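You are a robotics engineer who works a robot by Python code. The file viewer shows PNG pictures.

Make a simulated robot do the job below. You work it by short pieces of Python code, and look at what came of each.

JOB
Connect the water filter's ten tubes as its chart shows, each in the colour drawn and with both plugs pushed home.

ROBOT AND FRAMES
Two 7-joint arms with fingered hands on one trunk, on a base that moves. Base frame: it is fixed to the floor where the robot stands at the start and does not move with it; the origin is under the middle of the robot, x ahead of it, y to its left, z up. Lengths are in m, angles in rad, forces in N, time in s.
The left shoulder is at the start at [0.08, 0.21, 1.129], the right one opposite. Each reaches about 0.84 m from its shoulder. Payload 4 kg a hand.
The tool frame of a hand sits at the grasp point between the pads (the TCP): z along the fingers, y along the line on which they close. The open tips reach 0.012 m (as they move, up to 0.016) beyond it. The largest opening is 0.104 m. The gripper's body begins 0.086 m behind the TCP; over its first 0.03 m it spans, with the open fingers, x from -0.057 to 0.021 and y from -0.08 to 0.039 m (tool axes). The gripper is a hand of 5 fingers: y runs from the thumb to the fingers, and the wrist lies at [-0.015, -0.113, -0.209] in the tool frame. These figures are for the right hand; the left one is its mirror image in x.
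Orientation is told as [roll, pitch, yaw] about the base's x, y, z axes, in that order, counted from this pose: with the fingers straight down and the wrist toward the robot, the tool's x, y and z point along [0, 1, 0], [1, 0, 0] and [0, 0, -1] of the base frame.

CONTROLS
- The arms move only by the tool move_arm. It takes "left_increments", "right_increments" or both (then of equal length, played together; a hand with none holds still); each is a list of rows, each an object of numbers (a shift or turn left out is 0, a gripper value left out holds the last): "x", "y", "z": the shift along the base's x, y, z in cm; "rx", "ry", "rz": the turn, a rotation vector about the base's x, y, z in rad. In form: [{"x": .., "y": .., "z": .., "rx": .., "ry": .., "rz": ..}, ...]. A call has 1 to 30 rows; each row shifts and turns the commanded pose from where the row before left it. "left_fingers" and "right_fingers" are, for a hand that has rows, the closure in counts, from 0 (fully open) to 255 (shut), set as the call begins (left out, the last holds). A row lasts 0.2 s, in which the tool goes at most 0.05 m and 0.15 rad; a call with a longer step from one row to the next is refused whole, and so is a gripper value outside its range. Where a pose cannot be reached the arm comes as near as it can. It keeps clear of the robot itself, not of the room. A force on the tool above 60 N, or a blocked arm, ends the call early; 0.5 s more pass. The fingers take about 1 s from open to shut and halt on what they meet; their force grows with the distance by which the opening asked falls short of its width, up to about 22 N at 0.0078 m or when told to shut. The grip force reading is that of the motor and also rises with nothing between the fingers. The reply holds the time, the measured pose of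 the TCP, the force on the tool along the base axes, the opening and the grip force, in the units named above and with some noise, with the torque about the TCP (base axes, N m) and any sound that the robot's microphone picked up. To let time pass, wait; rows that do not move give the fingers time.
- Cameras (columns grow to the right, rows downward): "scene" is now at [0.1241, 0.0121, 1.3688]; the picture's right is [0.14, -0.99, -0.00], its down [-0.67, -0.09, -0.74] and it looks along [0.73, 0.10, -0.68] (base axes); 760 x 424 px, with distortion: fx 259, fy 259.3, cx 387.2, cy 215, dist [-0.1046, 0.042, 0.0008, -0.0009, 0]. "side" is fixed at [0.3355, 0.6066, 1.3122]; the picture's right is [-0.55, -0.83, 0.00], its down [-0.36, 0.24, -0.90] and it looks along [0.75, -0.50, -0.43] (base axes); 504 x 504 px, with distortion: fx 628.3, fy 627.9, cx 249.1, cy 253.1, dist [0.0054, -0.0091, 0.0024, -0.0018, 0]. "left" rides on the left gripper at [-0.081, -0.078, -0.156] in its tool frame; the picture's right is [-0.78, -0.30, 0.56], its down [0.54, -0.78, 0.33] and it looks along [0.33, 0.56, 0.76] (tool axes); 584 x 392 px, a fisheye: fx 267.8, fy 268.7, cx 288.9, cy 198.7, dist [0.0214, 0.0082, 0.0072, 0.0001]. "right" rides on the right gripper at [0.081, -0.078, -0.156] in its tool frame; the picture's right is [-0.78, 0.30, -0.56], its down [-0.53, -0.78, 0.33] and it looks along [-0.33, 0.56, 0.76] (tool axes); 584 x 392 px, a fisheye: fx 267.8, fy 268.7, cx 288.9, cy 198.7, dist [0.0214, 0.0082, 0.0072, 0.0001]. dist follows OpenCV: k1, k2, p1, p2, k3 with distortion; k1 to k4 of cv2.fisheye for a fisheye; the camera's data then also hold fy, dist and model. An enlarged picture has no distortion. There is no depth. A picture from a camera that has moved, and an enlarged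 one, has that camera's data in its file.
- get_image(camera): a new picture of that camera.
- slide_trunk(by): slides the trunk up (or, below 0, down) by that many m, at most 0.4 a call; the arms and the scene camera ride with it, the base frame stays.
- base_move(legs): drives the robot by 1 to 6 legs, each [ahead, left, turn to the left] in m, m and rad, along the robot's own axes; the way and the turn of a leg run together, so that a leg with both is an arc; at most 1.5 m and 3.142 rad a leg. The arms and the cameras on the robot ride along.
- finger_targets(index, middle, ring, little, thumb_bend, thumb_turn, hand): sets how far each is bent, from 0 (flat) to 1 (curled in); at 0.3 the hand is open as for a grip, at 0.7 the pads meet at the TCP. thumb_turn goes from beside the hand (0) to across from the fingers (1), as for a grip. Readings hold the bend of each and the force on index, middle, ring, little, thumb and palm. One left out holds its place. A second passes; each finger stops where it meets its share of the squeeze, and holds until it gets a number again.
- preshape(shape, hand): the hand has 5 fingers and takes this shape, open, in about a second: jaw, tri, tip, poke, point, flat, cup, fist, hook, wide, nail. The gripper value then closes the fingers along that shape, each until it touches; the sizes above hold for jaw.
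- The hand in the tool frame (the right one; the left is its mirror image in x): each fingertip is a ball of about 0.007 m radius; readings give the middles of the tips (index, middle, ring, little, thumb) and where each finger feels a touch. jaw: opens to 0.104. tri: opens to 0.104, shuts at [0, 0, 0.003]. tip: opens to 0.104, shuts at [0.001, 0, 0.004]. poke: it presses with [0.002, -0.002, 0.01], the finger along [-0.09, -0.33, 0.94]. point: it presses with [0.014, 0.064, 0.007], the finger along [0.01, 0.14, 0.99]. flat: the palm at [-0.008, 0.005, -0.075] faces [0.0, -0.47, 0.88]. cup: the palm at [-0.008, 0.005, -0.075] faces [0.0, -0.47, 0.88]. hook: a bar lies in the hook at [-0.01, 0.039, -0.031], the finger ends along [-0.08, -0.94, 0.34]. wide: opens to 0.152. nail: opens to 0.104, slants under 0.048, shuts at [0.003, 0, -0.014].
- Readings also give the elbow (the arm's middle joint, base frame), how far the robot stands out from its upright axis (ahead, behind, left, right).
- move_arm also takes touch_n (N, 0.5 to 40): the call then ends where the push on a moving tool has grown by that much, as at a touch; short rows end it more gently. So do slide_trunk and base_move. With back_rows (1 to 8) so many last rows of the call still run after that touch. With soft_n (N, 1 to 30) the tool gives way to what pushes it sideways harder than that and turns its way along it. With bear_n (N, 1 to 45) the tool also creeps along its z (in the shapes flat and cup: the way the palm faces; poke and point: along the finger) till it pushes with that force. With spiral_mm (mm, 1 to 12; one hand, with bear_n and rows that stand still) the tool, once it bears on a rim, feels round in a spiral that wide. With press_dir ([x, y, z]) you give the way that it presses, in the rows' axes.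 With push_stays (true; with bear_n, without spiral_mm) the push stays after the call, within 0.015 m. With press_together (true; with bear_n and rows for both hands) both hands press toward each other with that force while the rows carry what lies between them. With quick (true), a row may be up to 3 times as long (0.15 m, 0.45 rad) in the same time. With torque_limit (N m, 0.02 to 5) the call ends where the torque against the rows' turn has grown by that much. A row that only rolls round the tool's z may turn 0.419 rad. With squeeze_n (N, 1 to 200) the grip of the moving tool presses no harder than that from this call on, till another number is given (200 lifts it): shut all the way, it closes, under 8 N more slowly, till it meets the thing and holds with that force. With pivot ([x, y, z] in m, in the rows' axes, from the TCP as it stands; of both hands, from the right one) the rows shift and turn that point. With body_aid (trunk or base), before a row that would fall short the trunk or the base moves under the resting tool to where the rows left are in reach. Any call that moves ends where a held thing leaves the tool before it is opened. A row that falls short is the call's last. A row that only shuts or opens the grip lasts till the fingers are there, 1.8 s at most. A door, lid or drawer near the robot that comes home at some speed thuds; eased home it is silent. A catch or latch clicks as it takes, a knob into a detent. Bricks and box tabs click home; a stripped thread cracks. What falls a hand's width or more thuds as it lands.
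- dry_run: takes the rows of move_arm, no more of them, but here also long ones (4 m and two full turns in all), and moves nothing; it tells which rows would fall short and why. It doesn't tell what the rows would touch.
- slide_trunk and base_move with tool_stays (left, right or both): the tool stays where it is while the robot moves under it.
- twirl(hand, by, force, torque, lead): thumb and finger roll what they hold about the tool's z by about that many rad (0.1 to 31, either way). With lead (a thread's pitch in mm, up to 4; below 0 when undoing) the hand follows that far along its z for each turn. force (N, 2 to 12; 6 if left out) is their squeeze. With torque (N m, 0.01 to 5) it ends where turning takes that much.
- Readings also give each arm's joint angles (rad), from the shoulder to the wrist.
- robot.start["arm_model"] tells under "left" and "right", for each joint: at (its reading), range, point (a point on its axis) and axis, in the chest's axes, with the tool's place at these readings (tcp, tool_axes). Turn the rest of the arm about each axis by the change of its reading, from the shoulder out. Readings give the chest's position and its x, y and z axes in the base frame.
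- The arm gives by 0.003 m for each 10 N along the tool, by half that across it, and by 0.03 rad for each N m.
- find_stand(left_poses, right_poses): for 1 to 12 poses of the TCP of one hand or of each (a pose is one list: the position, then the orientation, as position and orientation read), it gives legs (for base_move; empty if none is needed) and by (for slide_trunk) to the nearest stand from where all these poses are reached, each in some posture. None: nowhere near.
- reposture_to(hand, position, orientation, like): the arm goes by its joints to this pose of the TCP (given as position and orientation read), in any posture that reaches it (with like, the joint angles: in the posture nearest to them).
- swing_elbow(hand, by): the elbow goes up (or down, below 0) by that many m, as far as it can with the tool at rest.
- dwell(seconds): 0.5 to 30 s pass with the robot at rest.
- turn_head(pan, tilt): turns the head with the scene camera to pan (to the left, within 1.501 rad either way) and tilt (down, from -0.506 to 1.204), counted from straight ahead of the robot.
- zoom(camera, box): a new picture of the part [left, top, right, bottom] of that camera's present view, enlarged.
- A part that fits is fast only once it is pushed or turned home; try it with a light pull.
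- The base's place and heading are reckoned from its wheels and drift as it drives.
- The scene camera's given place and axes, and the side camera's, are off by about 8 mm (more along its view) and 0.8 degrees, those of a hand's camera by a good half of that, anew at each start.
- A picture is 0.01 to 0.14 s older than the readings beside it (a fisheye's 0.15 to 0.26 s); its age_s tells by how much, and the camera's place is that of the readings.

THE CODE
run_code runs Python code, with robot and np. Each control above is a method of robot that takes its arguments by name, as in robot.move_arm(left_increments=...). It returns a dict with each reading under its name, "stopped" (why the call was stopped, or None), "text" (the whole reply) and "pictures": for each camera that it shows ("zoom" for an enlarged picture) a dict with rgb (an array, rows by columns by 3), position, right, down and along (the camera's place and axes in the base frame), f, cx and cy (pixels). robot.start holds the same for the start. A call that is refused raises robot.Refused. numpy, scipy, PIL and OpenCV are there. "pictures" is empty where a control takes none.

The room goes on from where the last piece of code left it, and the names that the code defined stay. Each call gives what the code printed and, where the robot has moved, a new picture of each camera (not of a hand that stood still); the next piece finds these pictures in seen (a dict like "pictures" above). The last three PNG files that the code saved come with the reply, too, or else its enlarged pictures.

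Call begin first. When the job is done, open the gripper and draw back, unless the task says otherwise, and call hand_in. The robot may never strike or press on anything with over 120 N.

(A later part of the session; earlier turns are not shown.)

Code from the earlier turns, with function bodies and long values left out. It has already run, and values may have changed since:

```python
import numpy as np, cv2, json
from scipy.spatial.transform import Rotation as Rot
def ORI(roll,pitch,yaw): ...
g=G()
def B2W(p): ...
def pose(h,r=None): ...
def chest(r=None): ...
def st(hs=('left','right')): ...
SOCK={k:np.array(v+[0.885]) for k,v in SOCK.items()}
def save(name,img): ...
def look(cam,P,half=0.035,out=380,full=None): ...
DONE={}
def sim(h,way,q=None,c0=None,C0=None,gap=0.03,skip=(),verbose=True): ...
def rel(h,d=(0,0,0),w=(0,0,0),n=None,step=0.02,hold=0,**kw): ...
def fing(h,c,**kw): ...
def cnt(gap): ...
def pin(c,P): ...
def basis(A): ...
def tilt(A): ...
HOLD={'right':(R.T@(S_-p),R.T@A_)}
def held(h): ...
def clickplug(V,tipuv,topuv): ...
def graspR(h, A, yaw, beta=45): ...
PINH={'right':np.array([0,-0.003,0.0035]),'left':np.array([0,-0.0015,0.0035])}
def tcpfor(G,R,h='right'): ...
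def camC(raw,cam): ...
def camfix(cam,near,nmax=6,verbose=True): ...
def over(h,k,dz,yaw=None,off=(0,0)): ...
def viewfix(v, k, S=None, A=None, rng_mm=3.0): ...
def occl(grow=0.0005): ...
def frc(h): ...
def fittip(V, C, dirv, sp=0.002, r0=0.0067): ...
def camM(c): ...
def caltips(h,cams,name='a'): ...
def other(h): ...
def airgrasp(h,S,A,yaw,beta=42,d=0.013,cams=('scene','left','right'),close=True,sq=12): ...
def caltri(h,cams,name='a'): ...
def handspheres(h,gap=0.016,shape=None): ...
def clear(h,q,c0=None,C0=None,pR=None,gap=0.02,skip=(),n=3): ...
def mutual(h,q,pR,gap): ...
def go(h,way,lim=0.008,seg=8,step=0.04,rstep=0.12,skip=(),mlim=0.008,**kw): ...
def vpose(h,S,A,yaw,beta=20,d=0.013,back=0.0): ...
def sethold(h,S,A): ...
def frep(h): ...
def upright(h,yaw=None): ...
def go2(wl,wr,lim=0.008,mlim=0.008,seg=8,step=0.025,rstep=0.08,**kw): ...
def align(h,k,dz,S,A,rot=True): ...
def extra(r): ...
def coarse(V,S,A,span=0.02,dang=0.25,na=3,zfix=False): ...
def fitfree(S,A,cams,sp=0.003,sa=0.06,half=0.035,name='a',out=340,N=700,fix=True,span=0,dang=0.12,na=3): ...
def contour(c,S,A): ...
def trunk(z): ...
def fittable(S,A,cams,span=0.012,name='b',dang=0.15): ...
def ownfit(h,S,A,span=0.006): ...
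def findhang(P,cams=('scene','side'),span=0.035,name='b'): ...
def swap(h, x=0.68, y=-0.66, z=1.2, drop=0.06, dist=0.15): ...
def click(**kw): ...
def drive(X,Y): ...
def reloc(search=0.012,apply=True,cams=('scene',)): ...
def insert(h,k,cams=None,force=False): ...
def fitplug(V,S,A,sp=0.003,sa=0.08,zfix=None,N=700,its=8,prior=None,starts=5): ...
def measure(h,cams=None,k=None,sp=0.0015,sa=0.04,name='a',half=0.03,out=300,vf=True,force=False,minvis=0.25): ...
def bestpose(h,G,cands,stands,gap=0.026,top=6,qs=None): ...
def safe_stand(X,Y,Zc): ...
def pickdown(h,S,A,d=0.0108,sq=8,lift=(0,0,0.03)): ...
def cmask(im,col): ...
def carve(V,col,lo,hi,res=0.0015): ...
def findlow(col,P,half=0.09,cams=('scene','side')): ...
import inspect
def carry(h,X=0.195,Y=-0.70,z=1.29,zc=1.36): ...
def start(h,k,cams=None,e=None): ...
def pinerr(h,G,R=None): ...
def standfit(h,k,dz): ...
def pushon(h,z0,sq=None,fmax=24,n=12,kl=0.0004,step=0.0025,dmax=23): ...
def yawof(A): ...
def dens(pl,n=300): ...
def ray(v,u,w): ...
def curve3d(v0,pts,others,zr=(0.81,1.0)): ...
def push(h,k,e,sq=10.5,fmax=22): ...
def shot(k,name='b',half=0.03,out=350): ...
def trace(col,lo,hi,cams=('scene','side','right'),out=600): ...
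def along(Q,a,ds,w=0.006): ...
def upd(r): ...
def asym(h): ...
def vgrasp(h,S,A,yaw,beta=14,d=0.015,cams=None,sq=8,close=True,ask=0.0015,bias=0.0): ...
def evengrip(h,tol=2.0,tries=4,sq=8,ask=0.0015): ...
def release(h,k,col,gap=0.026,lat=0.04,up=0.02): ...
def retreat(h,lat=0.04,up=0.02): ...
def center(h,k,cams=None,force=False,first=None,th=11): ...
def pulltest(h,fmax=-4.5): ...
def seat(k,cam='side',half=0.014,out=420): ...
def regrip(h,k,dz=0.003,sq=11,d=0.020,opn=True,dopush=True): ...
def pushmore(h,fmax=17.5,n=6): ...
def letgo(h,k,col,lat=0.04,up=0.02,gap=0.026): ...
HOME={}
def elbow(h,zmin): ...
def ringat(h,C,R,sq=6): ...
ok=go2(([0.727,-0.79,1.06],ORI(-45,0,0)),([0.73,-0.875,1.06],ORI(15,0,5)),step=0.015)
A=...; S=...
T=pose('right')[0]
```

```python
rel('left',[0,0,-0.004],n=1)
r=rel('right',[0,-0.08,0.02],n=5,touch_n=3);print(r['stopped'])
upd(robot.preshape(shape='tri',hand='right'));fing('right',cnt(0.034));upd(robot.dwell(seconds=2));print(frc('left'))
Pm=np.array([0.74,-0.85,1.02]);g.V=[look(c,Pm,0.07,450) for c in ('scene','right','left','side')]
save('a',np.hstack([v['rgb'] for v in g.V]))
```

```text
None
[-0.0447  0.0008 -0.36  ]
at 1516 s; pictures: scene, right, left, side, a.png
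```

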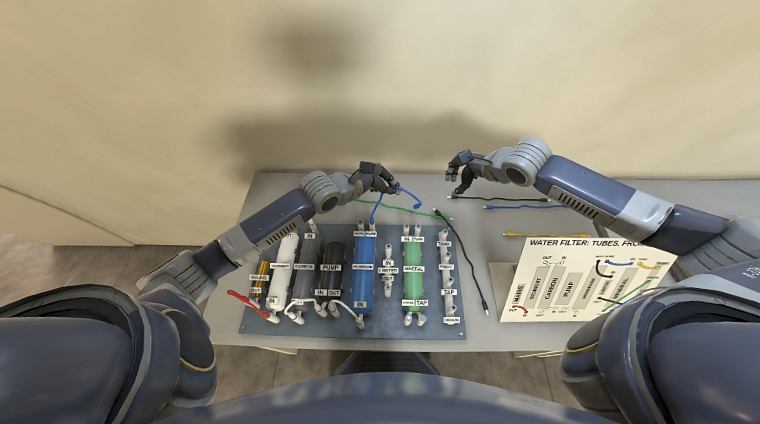

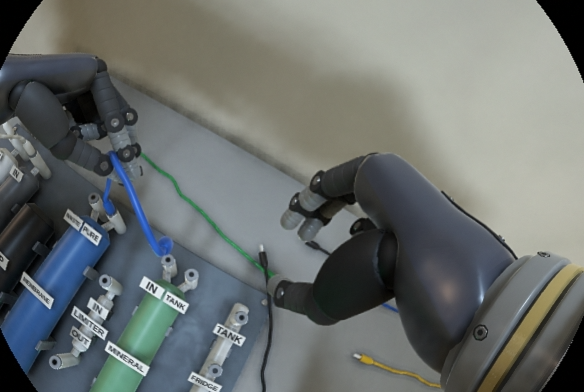

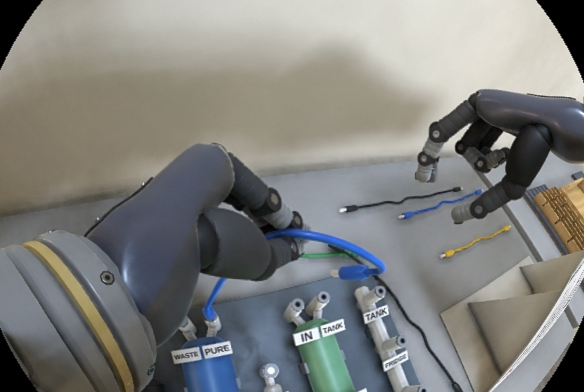

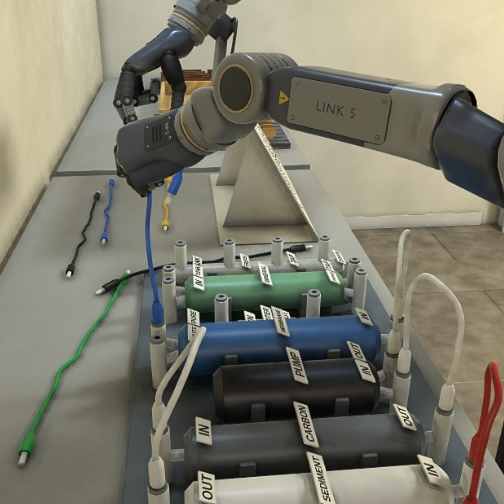

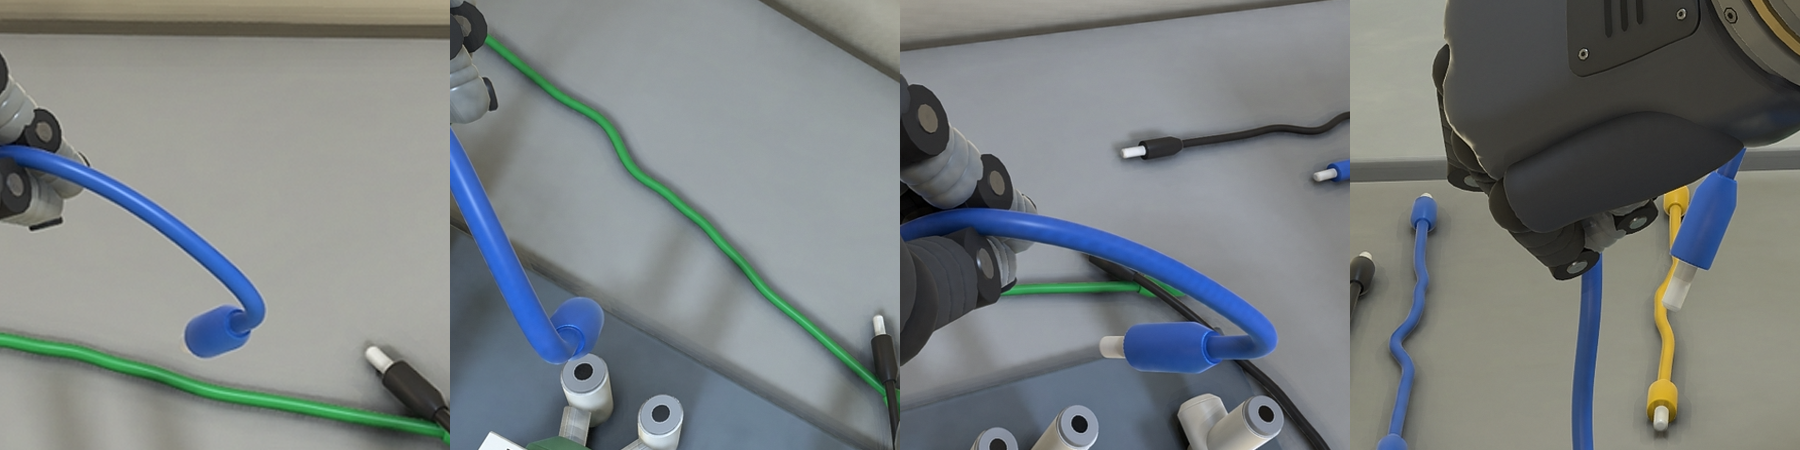

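```python
S,A=clickplug([g.V[2],g.V[3]],[(201,347),(323,306)],[(316,348),(372,180)]);print(S,A)
S,A=fitfree(S,A,['scene','right','left','side'],0.0012,0.07,name='b',fix=True,span=0.006,dang=0.12);g.SA=(S,A)
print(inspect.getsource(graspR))
for yaw in (0,10,20):
    p,R=vpose('right',S,A,yaw,10,0.015);print(yaw,Rot.from_matrix(R@ORI(0,0,0).T).as_euler('xyz',degrees=True).round(0))
    sim('right',[vpose('right',S,A,yaw,10,0.015,back=0.04),(p,R)])
```

```text
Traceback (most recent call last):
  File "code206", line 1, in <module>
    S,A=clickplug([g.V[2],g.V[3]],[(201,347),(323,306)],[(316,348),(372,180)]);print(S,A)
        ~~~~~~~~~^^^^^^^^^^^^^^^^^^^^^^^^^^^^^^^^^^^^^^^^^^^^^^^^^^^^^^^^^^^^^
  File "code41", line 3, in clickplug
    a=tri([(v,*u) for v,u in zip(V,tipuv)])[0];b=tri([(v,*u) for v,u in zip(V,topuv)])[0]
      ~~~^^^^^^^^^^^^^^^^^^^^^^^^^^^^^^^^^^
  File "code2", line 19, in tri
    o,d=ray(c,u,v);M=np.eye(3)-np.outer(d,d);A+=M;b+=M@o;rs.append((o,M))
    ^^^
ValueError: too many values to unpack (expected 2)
at 1516 s; pictures: none, as the robot has not moved
```

```python
import linecache,re
srcs={k:''.join(v[2]) for k,v in linecache.cache.items() if k.startswith('code') and len(v)==4}
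for k,s in srcs.items():
    for m in re.finditer(r'^def (ray|along|trace|dens|seat|shot|elbow|start|carry|asym)\(.*\n(?:[ \t].*\n)*',s,re.M): print(k,m.group(0)[:400] if m.group(1)=='ray' else m.group(1))
```

```text
code2 def ray(c,u,v):
    K=np.array([[c['f'],0,c['cx']],[0,c.get('fy',c['f']),c['cy']],[0,0,1.]])
    p=np.array([[[u,v]]],float)
    if 'dist' in c and c['dist'] is not None:
        if c.get('model')=='fisheye':
            q=cv2.fisheye.undistortPoints(p,K,np.array(c['dist'],float)[:4])[0,0]
        else:
            q=cv2.undistortPoints(p,K,np.array(c['dist'],float))[0,0]
    else:
        q=np.ar
code121 carry
code128 start
code160 asym
code161 asym
code175 dens
code175 def ray(v,u,w):
    d=v['along']+(u-v['cx'])/v['f']*v['right']+(w-v['cy'])/v['f']*v['down'];return d/np.linalg.norm(d)

code182 shot
code184 trace
code184 along
code189 asym
code197 seat
code202 elbow
at 1516 s; pictures: none, as the robot has not moved
```

```python
exec(re.search(r'^def ray\(.*\n(?:[ \t].*\n)*',srcs['code2'],re.M).group(0))
def curve3d(v0,pts,others,zr=(0.81,1.0)):
    out=[]
    for u,w in pts:
        d=ray(v0,u,w)[1];zs=np.arange(*zr,0.0005);P=v0['position']+((zs-v0['position'][2])/d[2])[:,None]*d;c=0
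        for v,pl in others: c=c+np.linalg.norm(pin(v,P)[0][:,None]-dens(pl)[None],axis=2).min(1)**2
        i=c.argmin();out.append(P[i]);print((u,w),P[i].round(4),round(float(np.sqrt(c[i])),1))
    return np.array(out)
print([k for k,s in srcs.items() if re.search(r'\bray\(',s)])
S,A=clickplug([g.V[2],g.V[3]],[(201,347),(323,306)],[(316,348),(372,180)]);print(S,A)
S,A=fitfree(S,A,['scene','right','left','side'],0.0012,0.07,name='b',fix=True,span=0.006,dang=0.12);g.SA=(S,A)
for yaw in (0,10,20):
    p,R=vpose('right',S,A,yaw,10,0.015);print(yaw,Rot.from_matrix(R@ORI(0,0,0).T).as_euler('xyz',degrees=True).round(0))
    sim('right',[vpose('right',S,A,yaw,10,0.015,back=0.04),(p,R)])
```

```text
['code2', 'code14', 'code175']
[ 0.7056 -0.8415  1.0092] [ 0.4202  0.3581 -0.8338]
free [ 0.7052 -0.8427  1.0092] moved [-0.3 -1.2  0.1] axis [ 0.427  0.238 -0.872] [25.1, 14.4, 38.1, 44.6] t 1515.8
0 [ 25. -25.  -3.]
r [ 0.703 -0.887  1.016] ok [ 1.49  0.61 -2.06  1.81 -0.15 -0.44  1.19] elb [ 0.28 -1.16  1.14] [('arm-chart', 0.096), ('arm-fin', 0.103), ('hand-chart', 0.104)]
r [ 0.701 -0.848  1.026] ok [ 1.42  0.5  -2.03  1.83 -0.21 -0.55  1.16] elb [ 0.29 -1.13  1.12] [('arm-chart', 0.114), ('tips-sock', 0.119), ('arm-fin', 0.12)]
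10 [ 20. -28.   7.]
r [ 0.709 -0.886  1.02 ] ok [ 1.39  0.72 -2.    1.77  0.06 -0.34  0.99] elb [ 0.3  -1.18  1.16] [('arm-chart', 0.078), ('arm-fin', 0.085), ('hand-chart', 0.088)]
r [ 0.701 -0.848  1.026] ok [ 1.36  0.6  -1.99  1.81 -0.03 -0.44  0.97] elb [ 0.3  -1.16  1.13] [('arm-chart', 0.095), ('arm-fin', 0.101), ('hand-chart', 0.107)]
20 [ 15. -29.  19.]
r [ 0.715 -0.884  1.023] ok [ 1.28  0.86 -1.97  1.72  0.27 -0.23  0.8 ] elb [ 0.33 -1.21  1.19] [('arm-chart', 0.066), ('hand-chart', 0.074), ('arm-fin', 0.092)]
r [ 0.701 -0.847  1.026] ok [ 1.29  0.72 -1.96  1.78  0.18 -0.34  0.77] elb [ 0.32 -1.18  1.16] [('arm-chart', 0.079), ('hand-chart', 0.091), ('arm-fin', 0.094)]
at 1516 s; pictures: b.png
```

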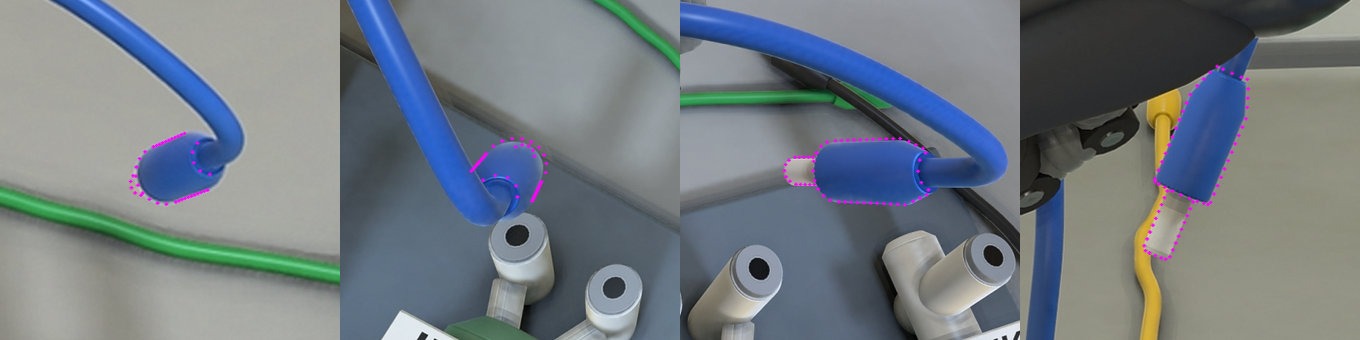

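```python
S,A=g.SA
ok=go('right',vpose('right',S,A,0,10,0.015,back=0.07),step=0.025)
if ok: ok=vgrasp('right',S,A,0,beta=10,cams=['right','left','side','scene']);print(ok)
st()
```

```text
free [ 0.7052 -0.8432  1.0089] moved [ 0.  -0.5 -0.4] axis [ 0.427  0.247 -0.87 ] [21.5, 43.6, 48.0, 20.3] t 1518.3
free [ 0.7051 -0.8423  1.0092] moved [-0.1  0.9  0.4] axis [ 0.428  0.232 -0.874] [24.4, 36.4, 40.5, 26.4] t 1519.8
  G-pinch in tool mm [ 1.7 -0.7 -0.3]
  gap 0.0036 grip 5.7 [2.4, 3.2, 5.4] [[0.0084, 0.0075, 0.0042], [-0.0087, 0.0066, 0.0038], [0.0014, -0.0127, 0.0032]] [0.69, 0.7, 1.0, 1.0, 0.67, 1.0]
  asym -0.2
right tilt [24.4 20.9] inhand [-1.1 -3.5 15.9] [-0.11 -0.05  0.99] {'scene': 11.0, 'right': 13.4, 'left': 25.2, 'side': 33.2} [ 0.7111 -0.8362  0.9954] 
True
L [ 0.7274 -0.7879  1.0566] [-45.3   0.   -0.5] F [ 0.5 -0.3 -0.2] gap 0.0002 grip 6.7 q [ 0.75  0.82 -1.57  1.61  0.71 -0.62  1.17] elb [ 0.42 -0.4   1.17]
R [ 0.7017 -0.8471  1.0242] [ 26.2 -25.2  -3.5] F [-0.1  1.1 -0.2] gap 0.0036 grip 5.7 q [ 1.52  0.45 -2.06  1.83 -0.15 -0.52  1.04] elb [ 0.27 -1.12  1.11]
at 1523 s; pictures: scene, right, side, a.png
```

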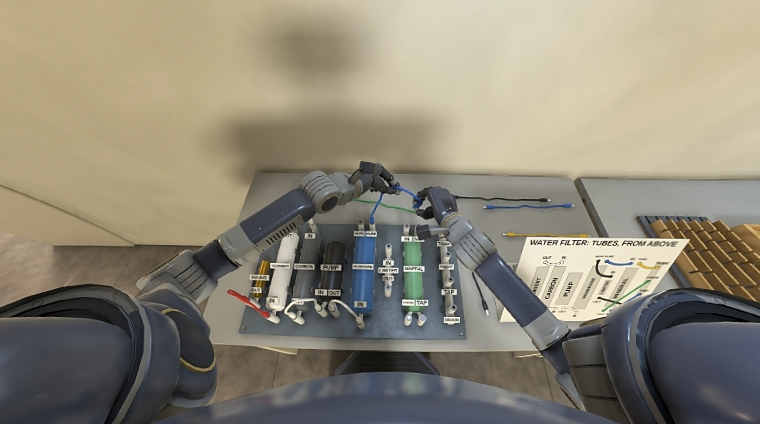

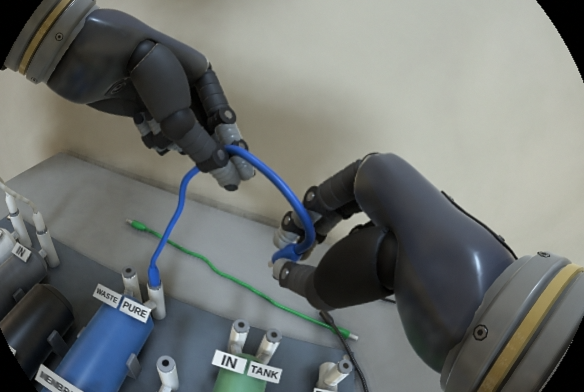

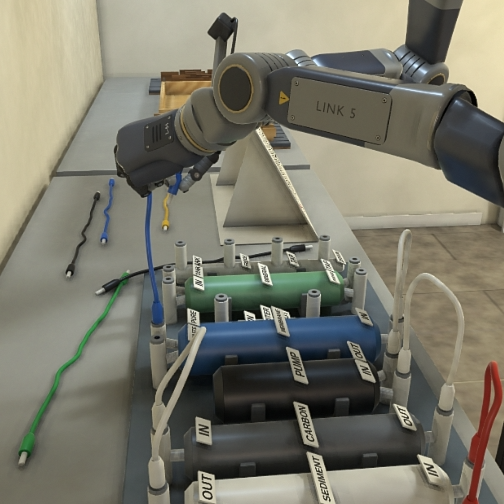

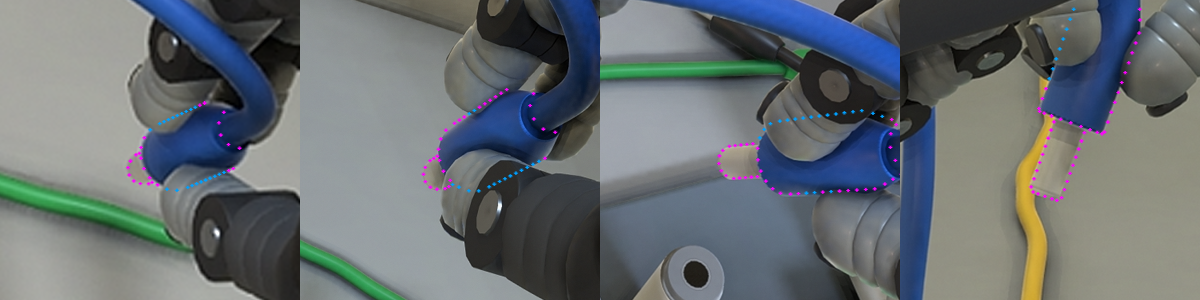

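```python
def unring(h,back=0.06):
    fing(h,cnt(0.036));R=pose(h)[1];r=rel(h,-R[:,2]*back,n=6,touch_n=2.5);return not r['stopped']
ok=unring('left')
if ok: ok=go('left',([0.68,-0.65,1.08],ORI(-15,0,-20)),step=0.02)
if ok: ok=go('right',[over('right','minI',0.08,15),over('right','minI',0.03,28)],step=0.015,rstep=0.06)
frep('right')
if ok:
    measure('right',k='minI',sp=0.002,sa=0.08)
    ok=insert('right','minI')
    if ok: pushmore('right')
    shot('minI');save('c',seat('minI'))
```

```text
gap 0.0039 grip 6.2 [2.3, 3.4, 5.5] [[0.0084, 0.0075, 0.0042], [-0.0096, 0.0067, 0.0053], [0.0014, -0.0127, 0.0032]] [0.7, 0.7, 1.0, 1.0, 0.67, 1.0]
right tilt [-1.6  4.6] inhand [ 0.9 -2.8 14. ] [-0.03 -0.04  1.  ] {'right': 25.2, 'left': 24.6, 'side': 20.4} ('tip-hole mm', array([-1. ,  2.3, 31.2])) 
right tilt [-0.2  2. ] inhand [ 0.7 -3.1 16.7] [ 0.01 -0.02  1.  ] {'scene': 2.8, 'right': 30.8, 'left': 22.7, 'side': 37.7} ('tip-hole mm', array([0.2, 0.6, 5.8]))  scNone ri[-0.5  0.1] le[0.4 0.2] si[0.2 0.2]
right tilt [ 0.5 -1.2] inhand [ 1.1 -3.2 17.2] [-0.02 -0.03  1.  ] {'scene': 0.8, 'right': 32.0, 'left': 22.8, 'side': 40.7} ('tip-hole mm', array([ 1.1, -0.6,  4.2]))  sc[-0.  0.] ri[0.  0.1] le[0.2 0.5] si[0.  0.1]
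right tilt [ 0.3 -0.7] inhand [-0.1 -3.  17.2] [-0.03 -0.03  1.  ] {'right': 28.9, 'left': 15.6, 'side': 42.4} ('tip-hole mm', array([-0.7, -0.4,  2.4]))  riNone le[0.7 0.2] si[0.1 0.3]
  in 7.5 [ 0.6 -0.5  5. ]
  gap 0.0038 grip 10.4 [5.4, 7.0, 10.1] [[0.0092, 0.0064, 0.0044], [-0.0085, 0.0056, 0.0036], [0.0014, -0.0127, 0.0032]] [0.7, 0.7, 1.0, 1.0, 0.66, 1.0]
  >> heard: snap
  push 10.6:3.5(1,-0) 10.4:6.0(0,-1) 11.9:8.0(0,-1) 12.6:11.0(0,-1) 14.7:13.3(-1,-2) 19.0:10.3(-0,-1) SNAP [-0.3 -0.7 10.3]
  gap 0.0044 grip 10.4 [5.9, 7.5, 11.7] [[0.009, 0.0059, 0.0029], [-0.0091, 0.0058, 0.0045], [0.0014, -0.0127, 0.0032]] [0.7, 0.7, 1.0, 1.0, 0.66, 1.0]
  more -1.1:12.8 -1.3:13.9 -2.8:14.9 -6.3:14.8 -7.3:15.1 -7.7:17.9
  gap 0.0052 grip 10.7 [6.3, 13.7, 13.2] [[0.0093, 0.0063, 0.0038], [-0.0088, 0.0052, 0.0023], [0.0002, -0.0124, 0.0027]] [0.7, 0.71, 1.0, 1.0, 0.66, 1.0]
at 1550 s; pictures: scene, right, left, side, a.png, b.png, c.png
```

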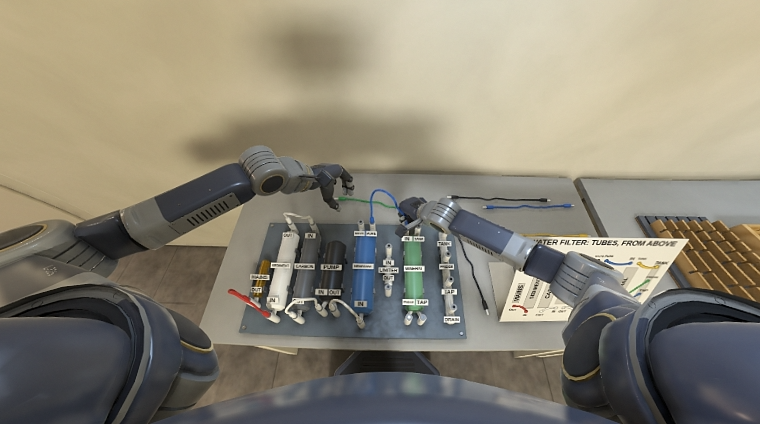

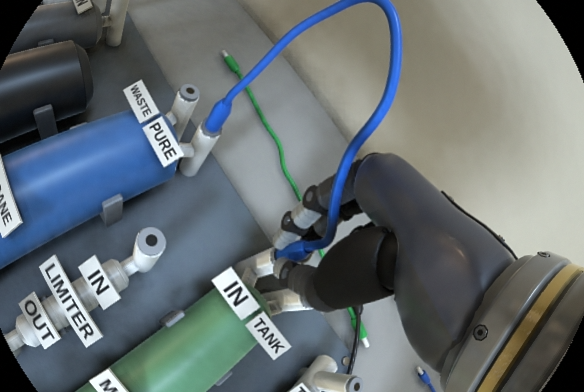

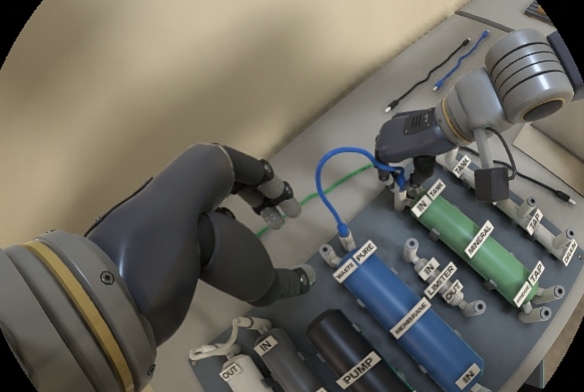

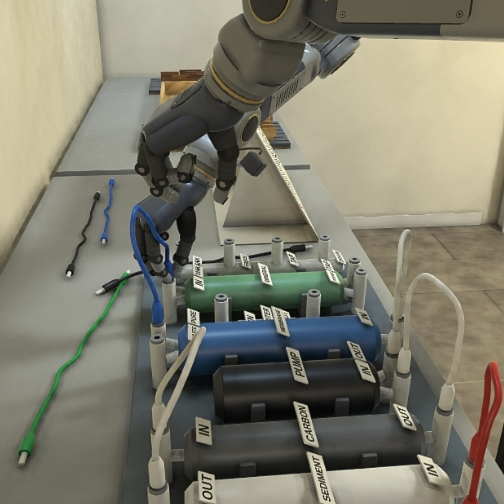

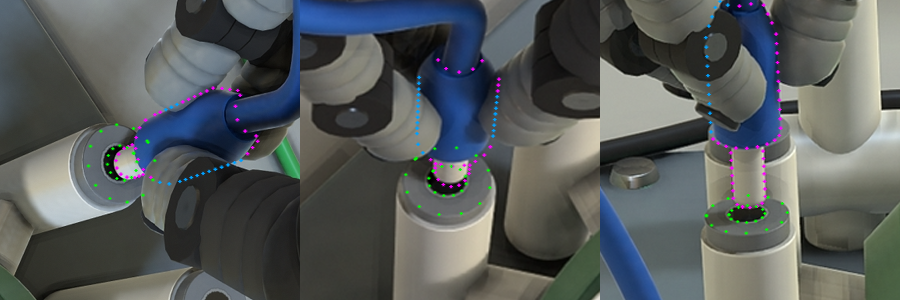

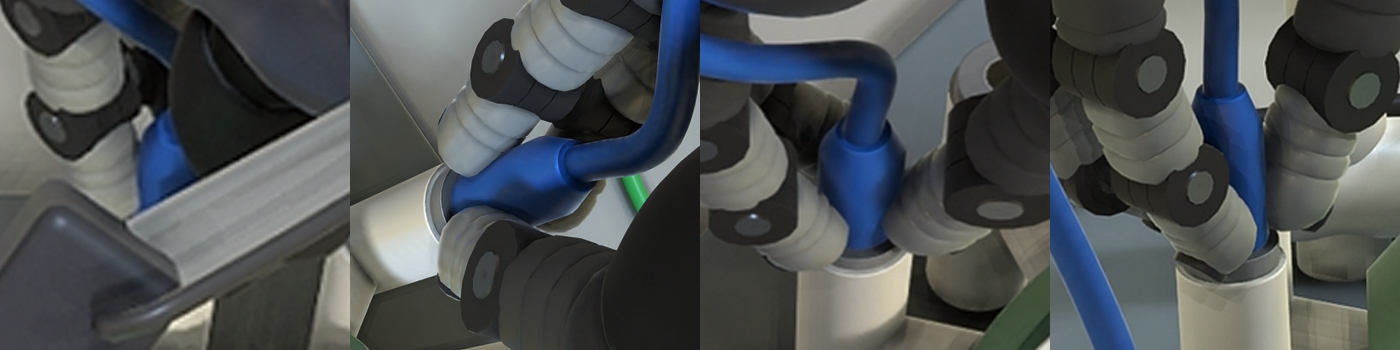

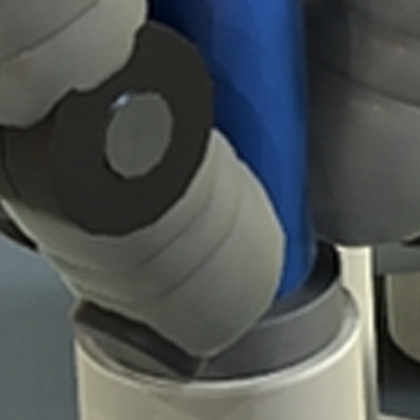

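```python
ok=letgo('right','minI','blue');print(ok)
save('b',np.hstack([seat('minI'),seat('memP')]))
```

```text
True
at 1555 s; pictures: scene, right, side, c.png, b.png
```

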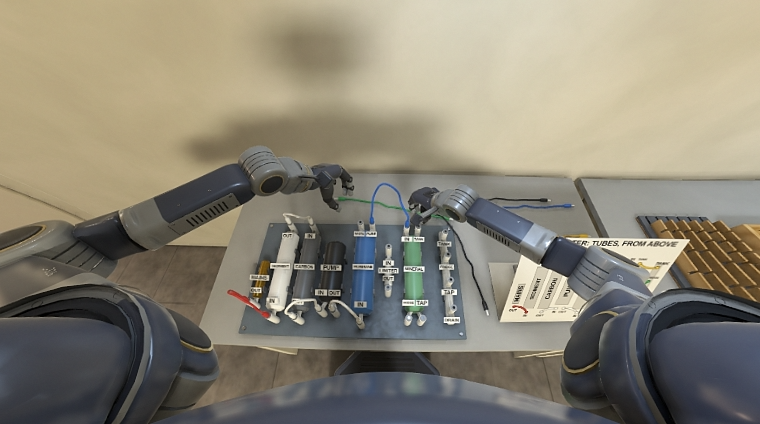

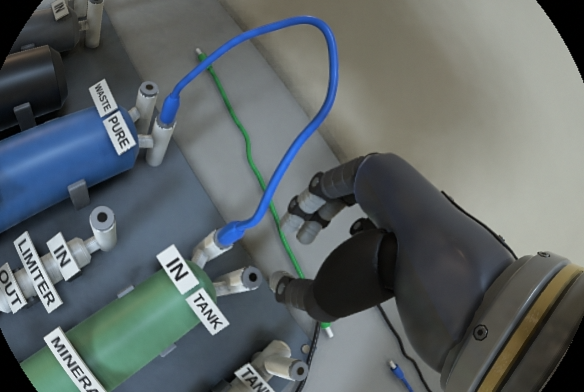

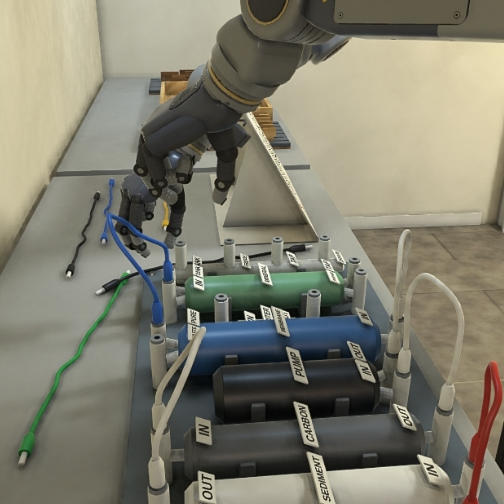

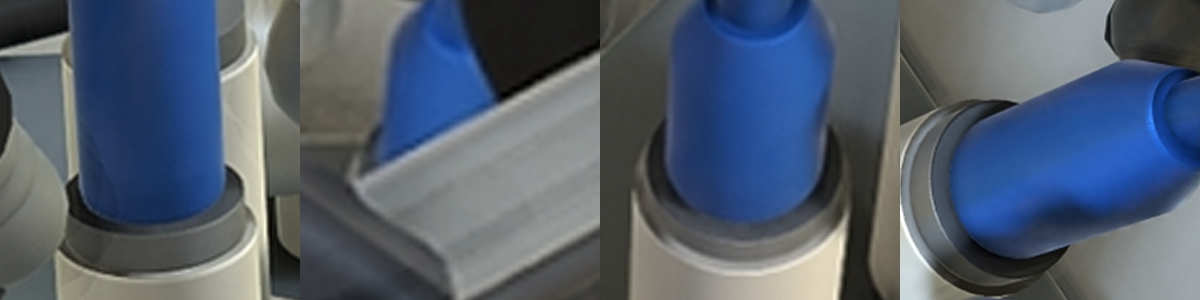

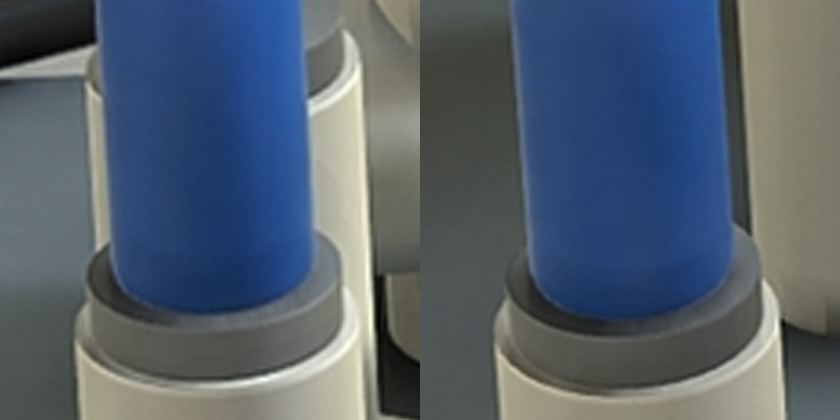

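```python
HOME['minI']=1
go('right',[([0.72,-0.92,1.0],None),([0.66,-0.92,1.16],ORI(10,0,20))],step=0.03)
go('left',([0.62,-0.60,1.18],ORI(-10,0,-20)),step=0.03)
trunk(1.31)
if safe_stand(0.19,-0.60,chest()[0][2]): drive(0.19,-0.60);reloc(0.016)
def repress(h,k,yaw,lat=1.0,extra_off=(0,0,0),d=0.020,col=None):
    sg=1 if h=='right' else -1
    HOLD[h]=(PINH[h]+[0,0.002,d+0.001],np.array([-sg*0.13,-0.05,1])/1.01);R=upright(h,yaw);T=tcpfor(SOCK[k]+[0,0,0.001+d],R,h);x=-sg*R[:,0]*[1,1,0];up=np.array([0,0,1.]);xo=np.array(extra_off,float)
    if abs(g.r[h+'_finger_gap']-0.026)>0.004: fing(h,cnt(0.026))
    if not go(h,(T+up*0.17+x*0.06*lat+xo,R),step=0.03): return False
    if not go(h,(T+up*0.06+x*0.045*lat+xo*0.6,R),step=0.015,touch_n=4): return False
    if not go(h,[(T+up*0.02+x*0.02*lat,R),(T+up*0.004,R)],step=0.008,touch_n=4,lim=-0.02): return False
    b=seat(k,h,out=300)
    if not regrip(h,k,dz=0.001,sq=12,d=d,opn=False,dopush=False): return False
    rel(h,[0,0,-0.003],n=1,hold=1);pushmore(h,fmax=16.5,n=8)
    ok=letgo(h,k,col or DONE[k],lat=0.04*lat,up=0.03);HOME[k]=1
    if ok: ok=go(h,[(T+up*0.07+x*0.045*lat+xo*0.6,R),(T+up*0.19+x*0.06*lat+xo,R)],step=0.02,touch_n=4)
    return ok
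b=seat('sedO');ok=repress('left','sedO',-30);print(ok);save('b',np.hstack([b,seat('sedO')]))
```

```text
robot [ 0.1917 -0.5963  0.    ] 0.02
reloc n 10 shift mm [ 0.4 -1.5] deg 0.06 res 0.2
  G-pinch in tool mm [-0.3  0.1  5. ]
  G-pinch in tool mm [ 2.6 -0.5 -1.7]
  G-pinch in tool mm [0.1 0.7 0.9]
  gap 0.0058 grip 12.4 [6.0, 3.5, 9.2] [[-0.0087, 0.0101, 0.0033], [0.0093, 0.005, 0.0035], [0.0003, -0.0114, 0.0016]] [0.67, 0.71, 1.0, 1.0, 0.67, 1.0]
  gap 0.0051 grip 11.7 [6.4, 6.6, 10.6] [[-0.0082, 0.007, 0.0037], [0.009, 0.0089, 0.0034], [0.0005, -0.0114, 0.0031]] [0.69, 0.69, 1.0, 1.0, 0.67, 1.0]
   [-1.2  0.   0.3]
  more 7.0:6.0 6.5:9.5 5.7:11.8 5.2:14.6 4.5:16.0 1.7:16.1 -1.9:15.6 -2.4:15.2
  gap 0.0044 grip 12.3 [7.3, 12.6, 13.0] [[-0.0086, 0.005, 0.004], [0.0092, 0.0095, 0.0034], [-0.0011, -0.0095, 0.0023]] [0.7, 0.68, 1.0, 1.0, 0.68, 1.0]
True
at 1604 s; pictures: scene, right, left, side, a.png, c.png, b.png
```

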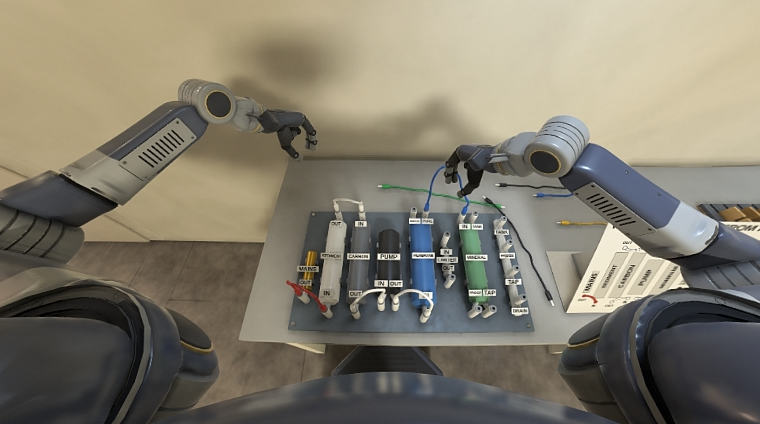

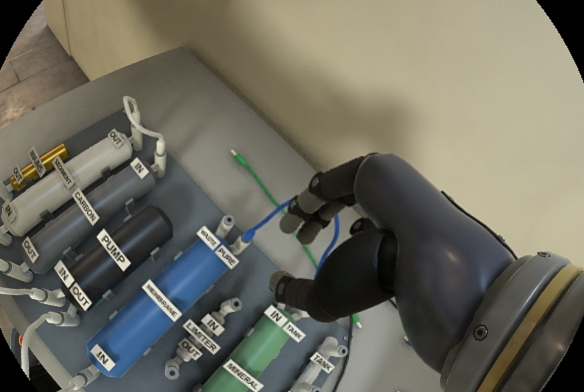

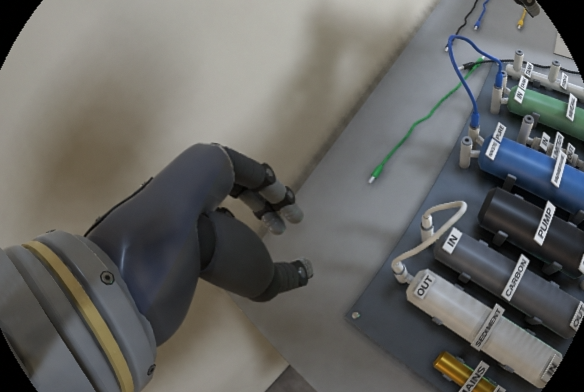

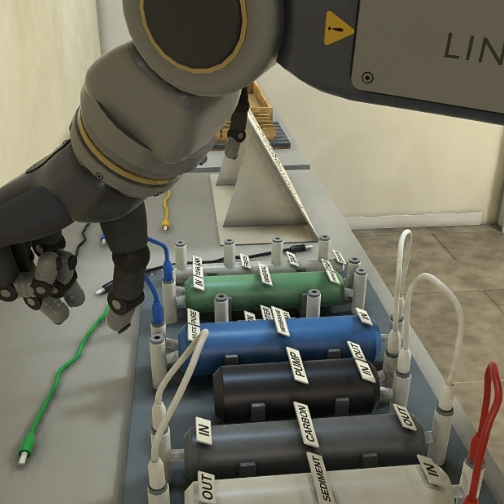

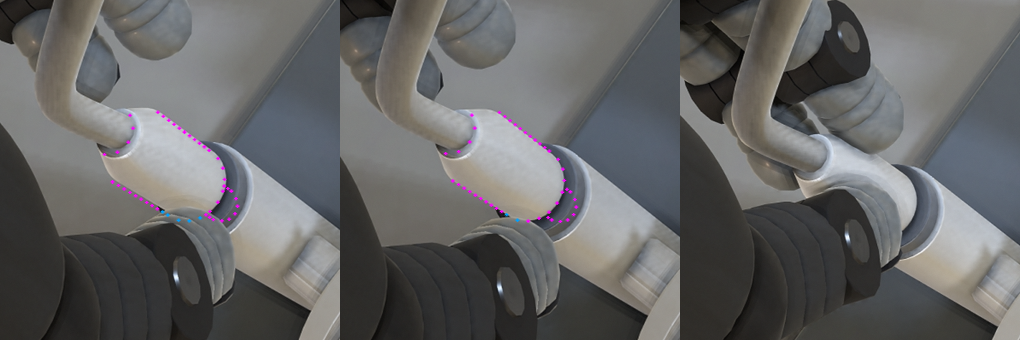

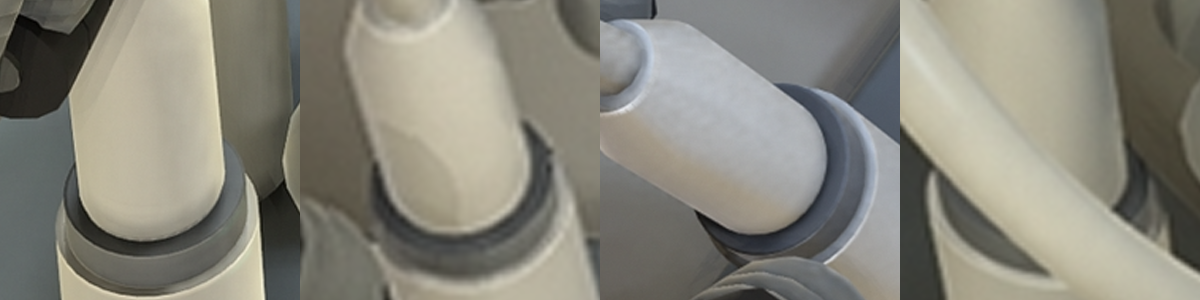

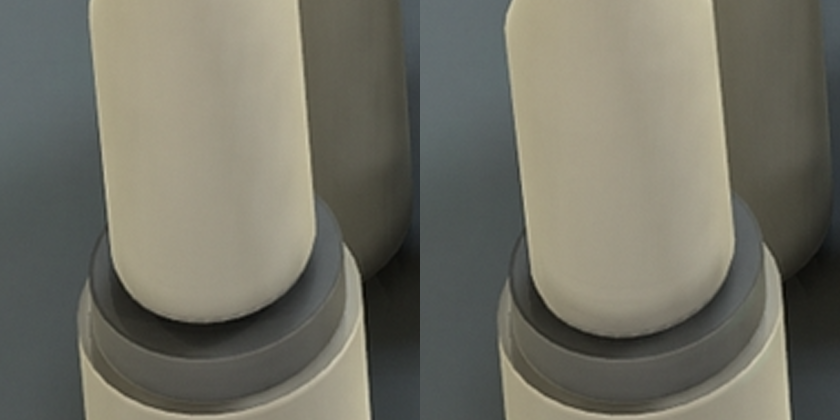

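```python
go('left',([0.66,-0.33,1.16],ORI(-15,0,-20)),step=0.03)
b=seat('carI');ok=repress('right','carI',30);print(ok);save('b',np.hstack([b,seat('carI'),seat('carI','right'),seat('carI','left')]))
```

```text
right no holes
  G-pinch in tool mm [-0.7 -1.7  0.8]
  gap 0.0026 grip 8.3 [3.3, 4.7, 7.5] [[0.0085, 0.005, 0.0034], [-0.0094, 0.007, 0.0042], [-0.0007, -0.0125, 0.0027]] [0.7, 0.7, 1.0, 1.0, 0.67, 1.0]
   [-0.4  0.4  1.4]
  more 10.4:9.0 10.0:12.8 9.0:15.7 8.7:17.5
  gap 0.0018 grip 12.1 [10.0, 8.5, 15.6] [[0.0085, 0.005, 0.0034], [-0.0102, 0.0062, 0.0036], [0.0006, -0.011, 0.0027]] [0.7, 0.7, 1.0, 1.0, 0.67, 1.0]
True
at 1638 s; pictures: scene, right, left, side, a.png, c.png, b.png
```

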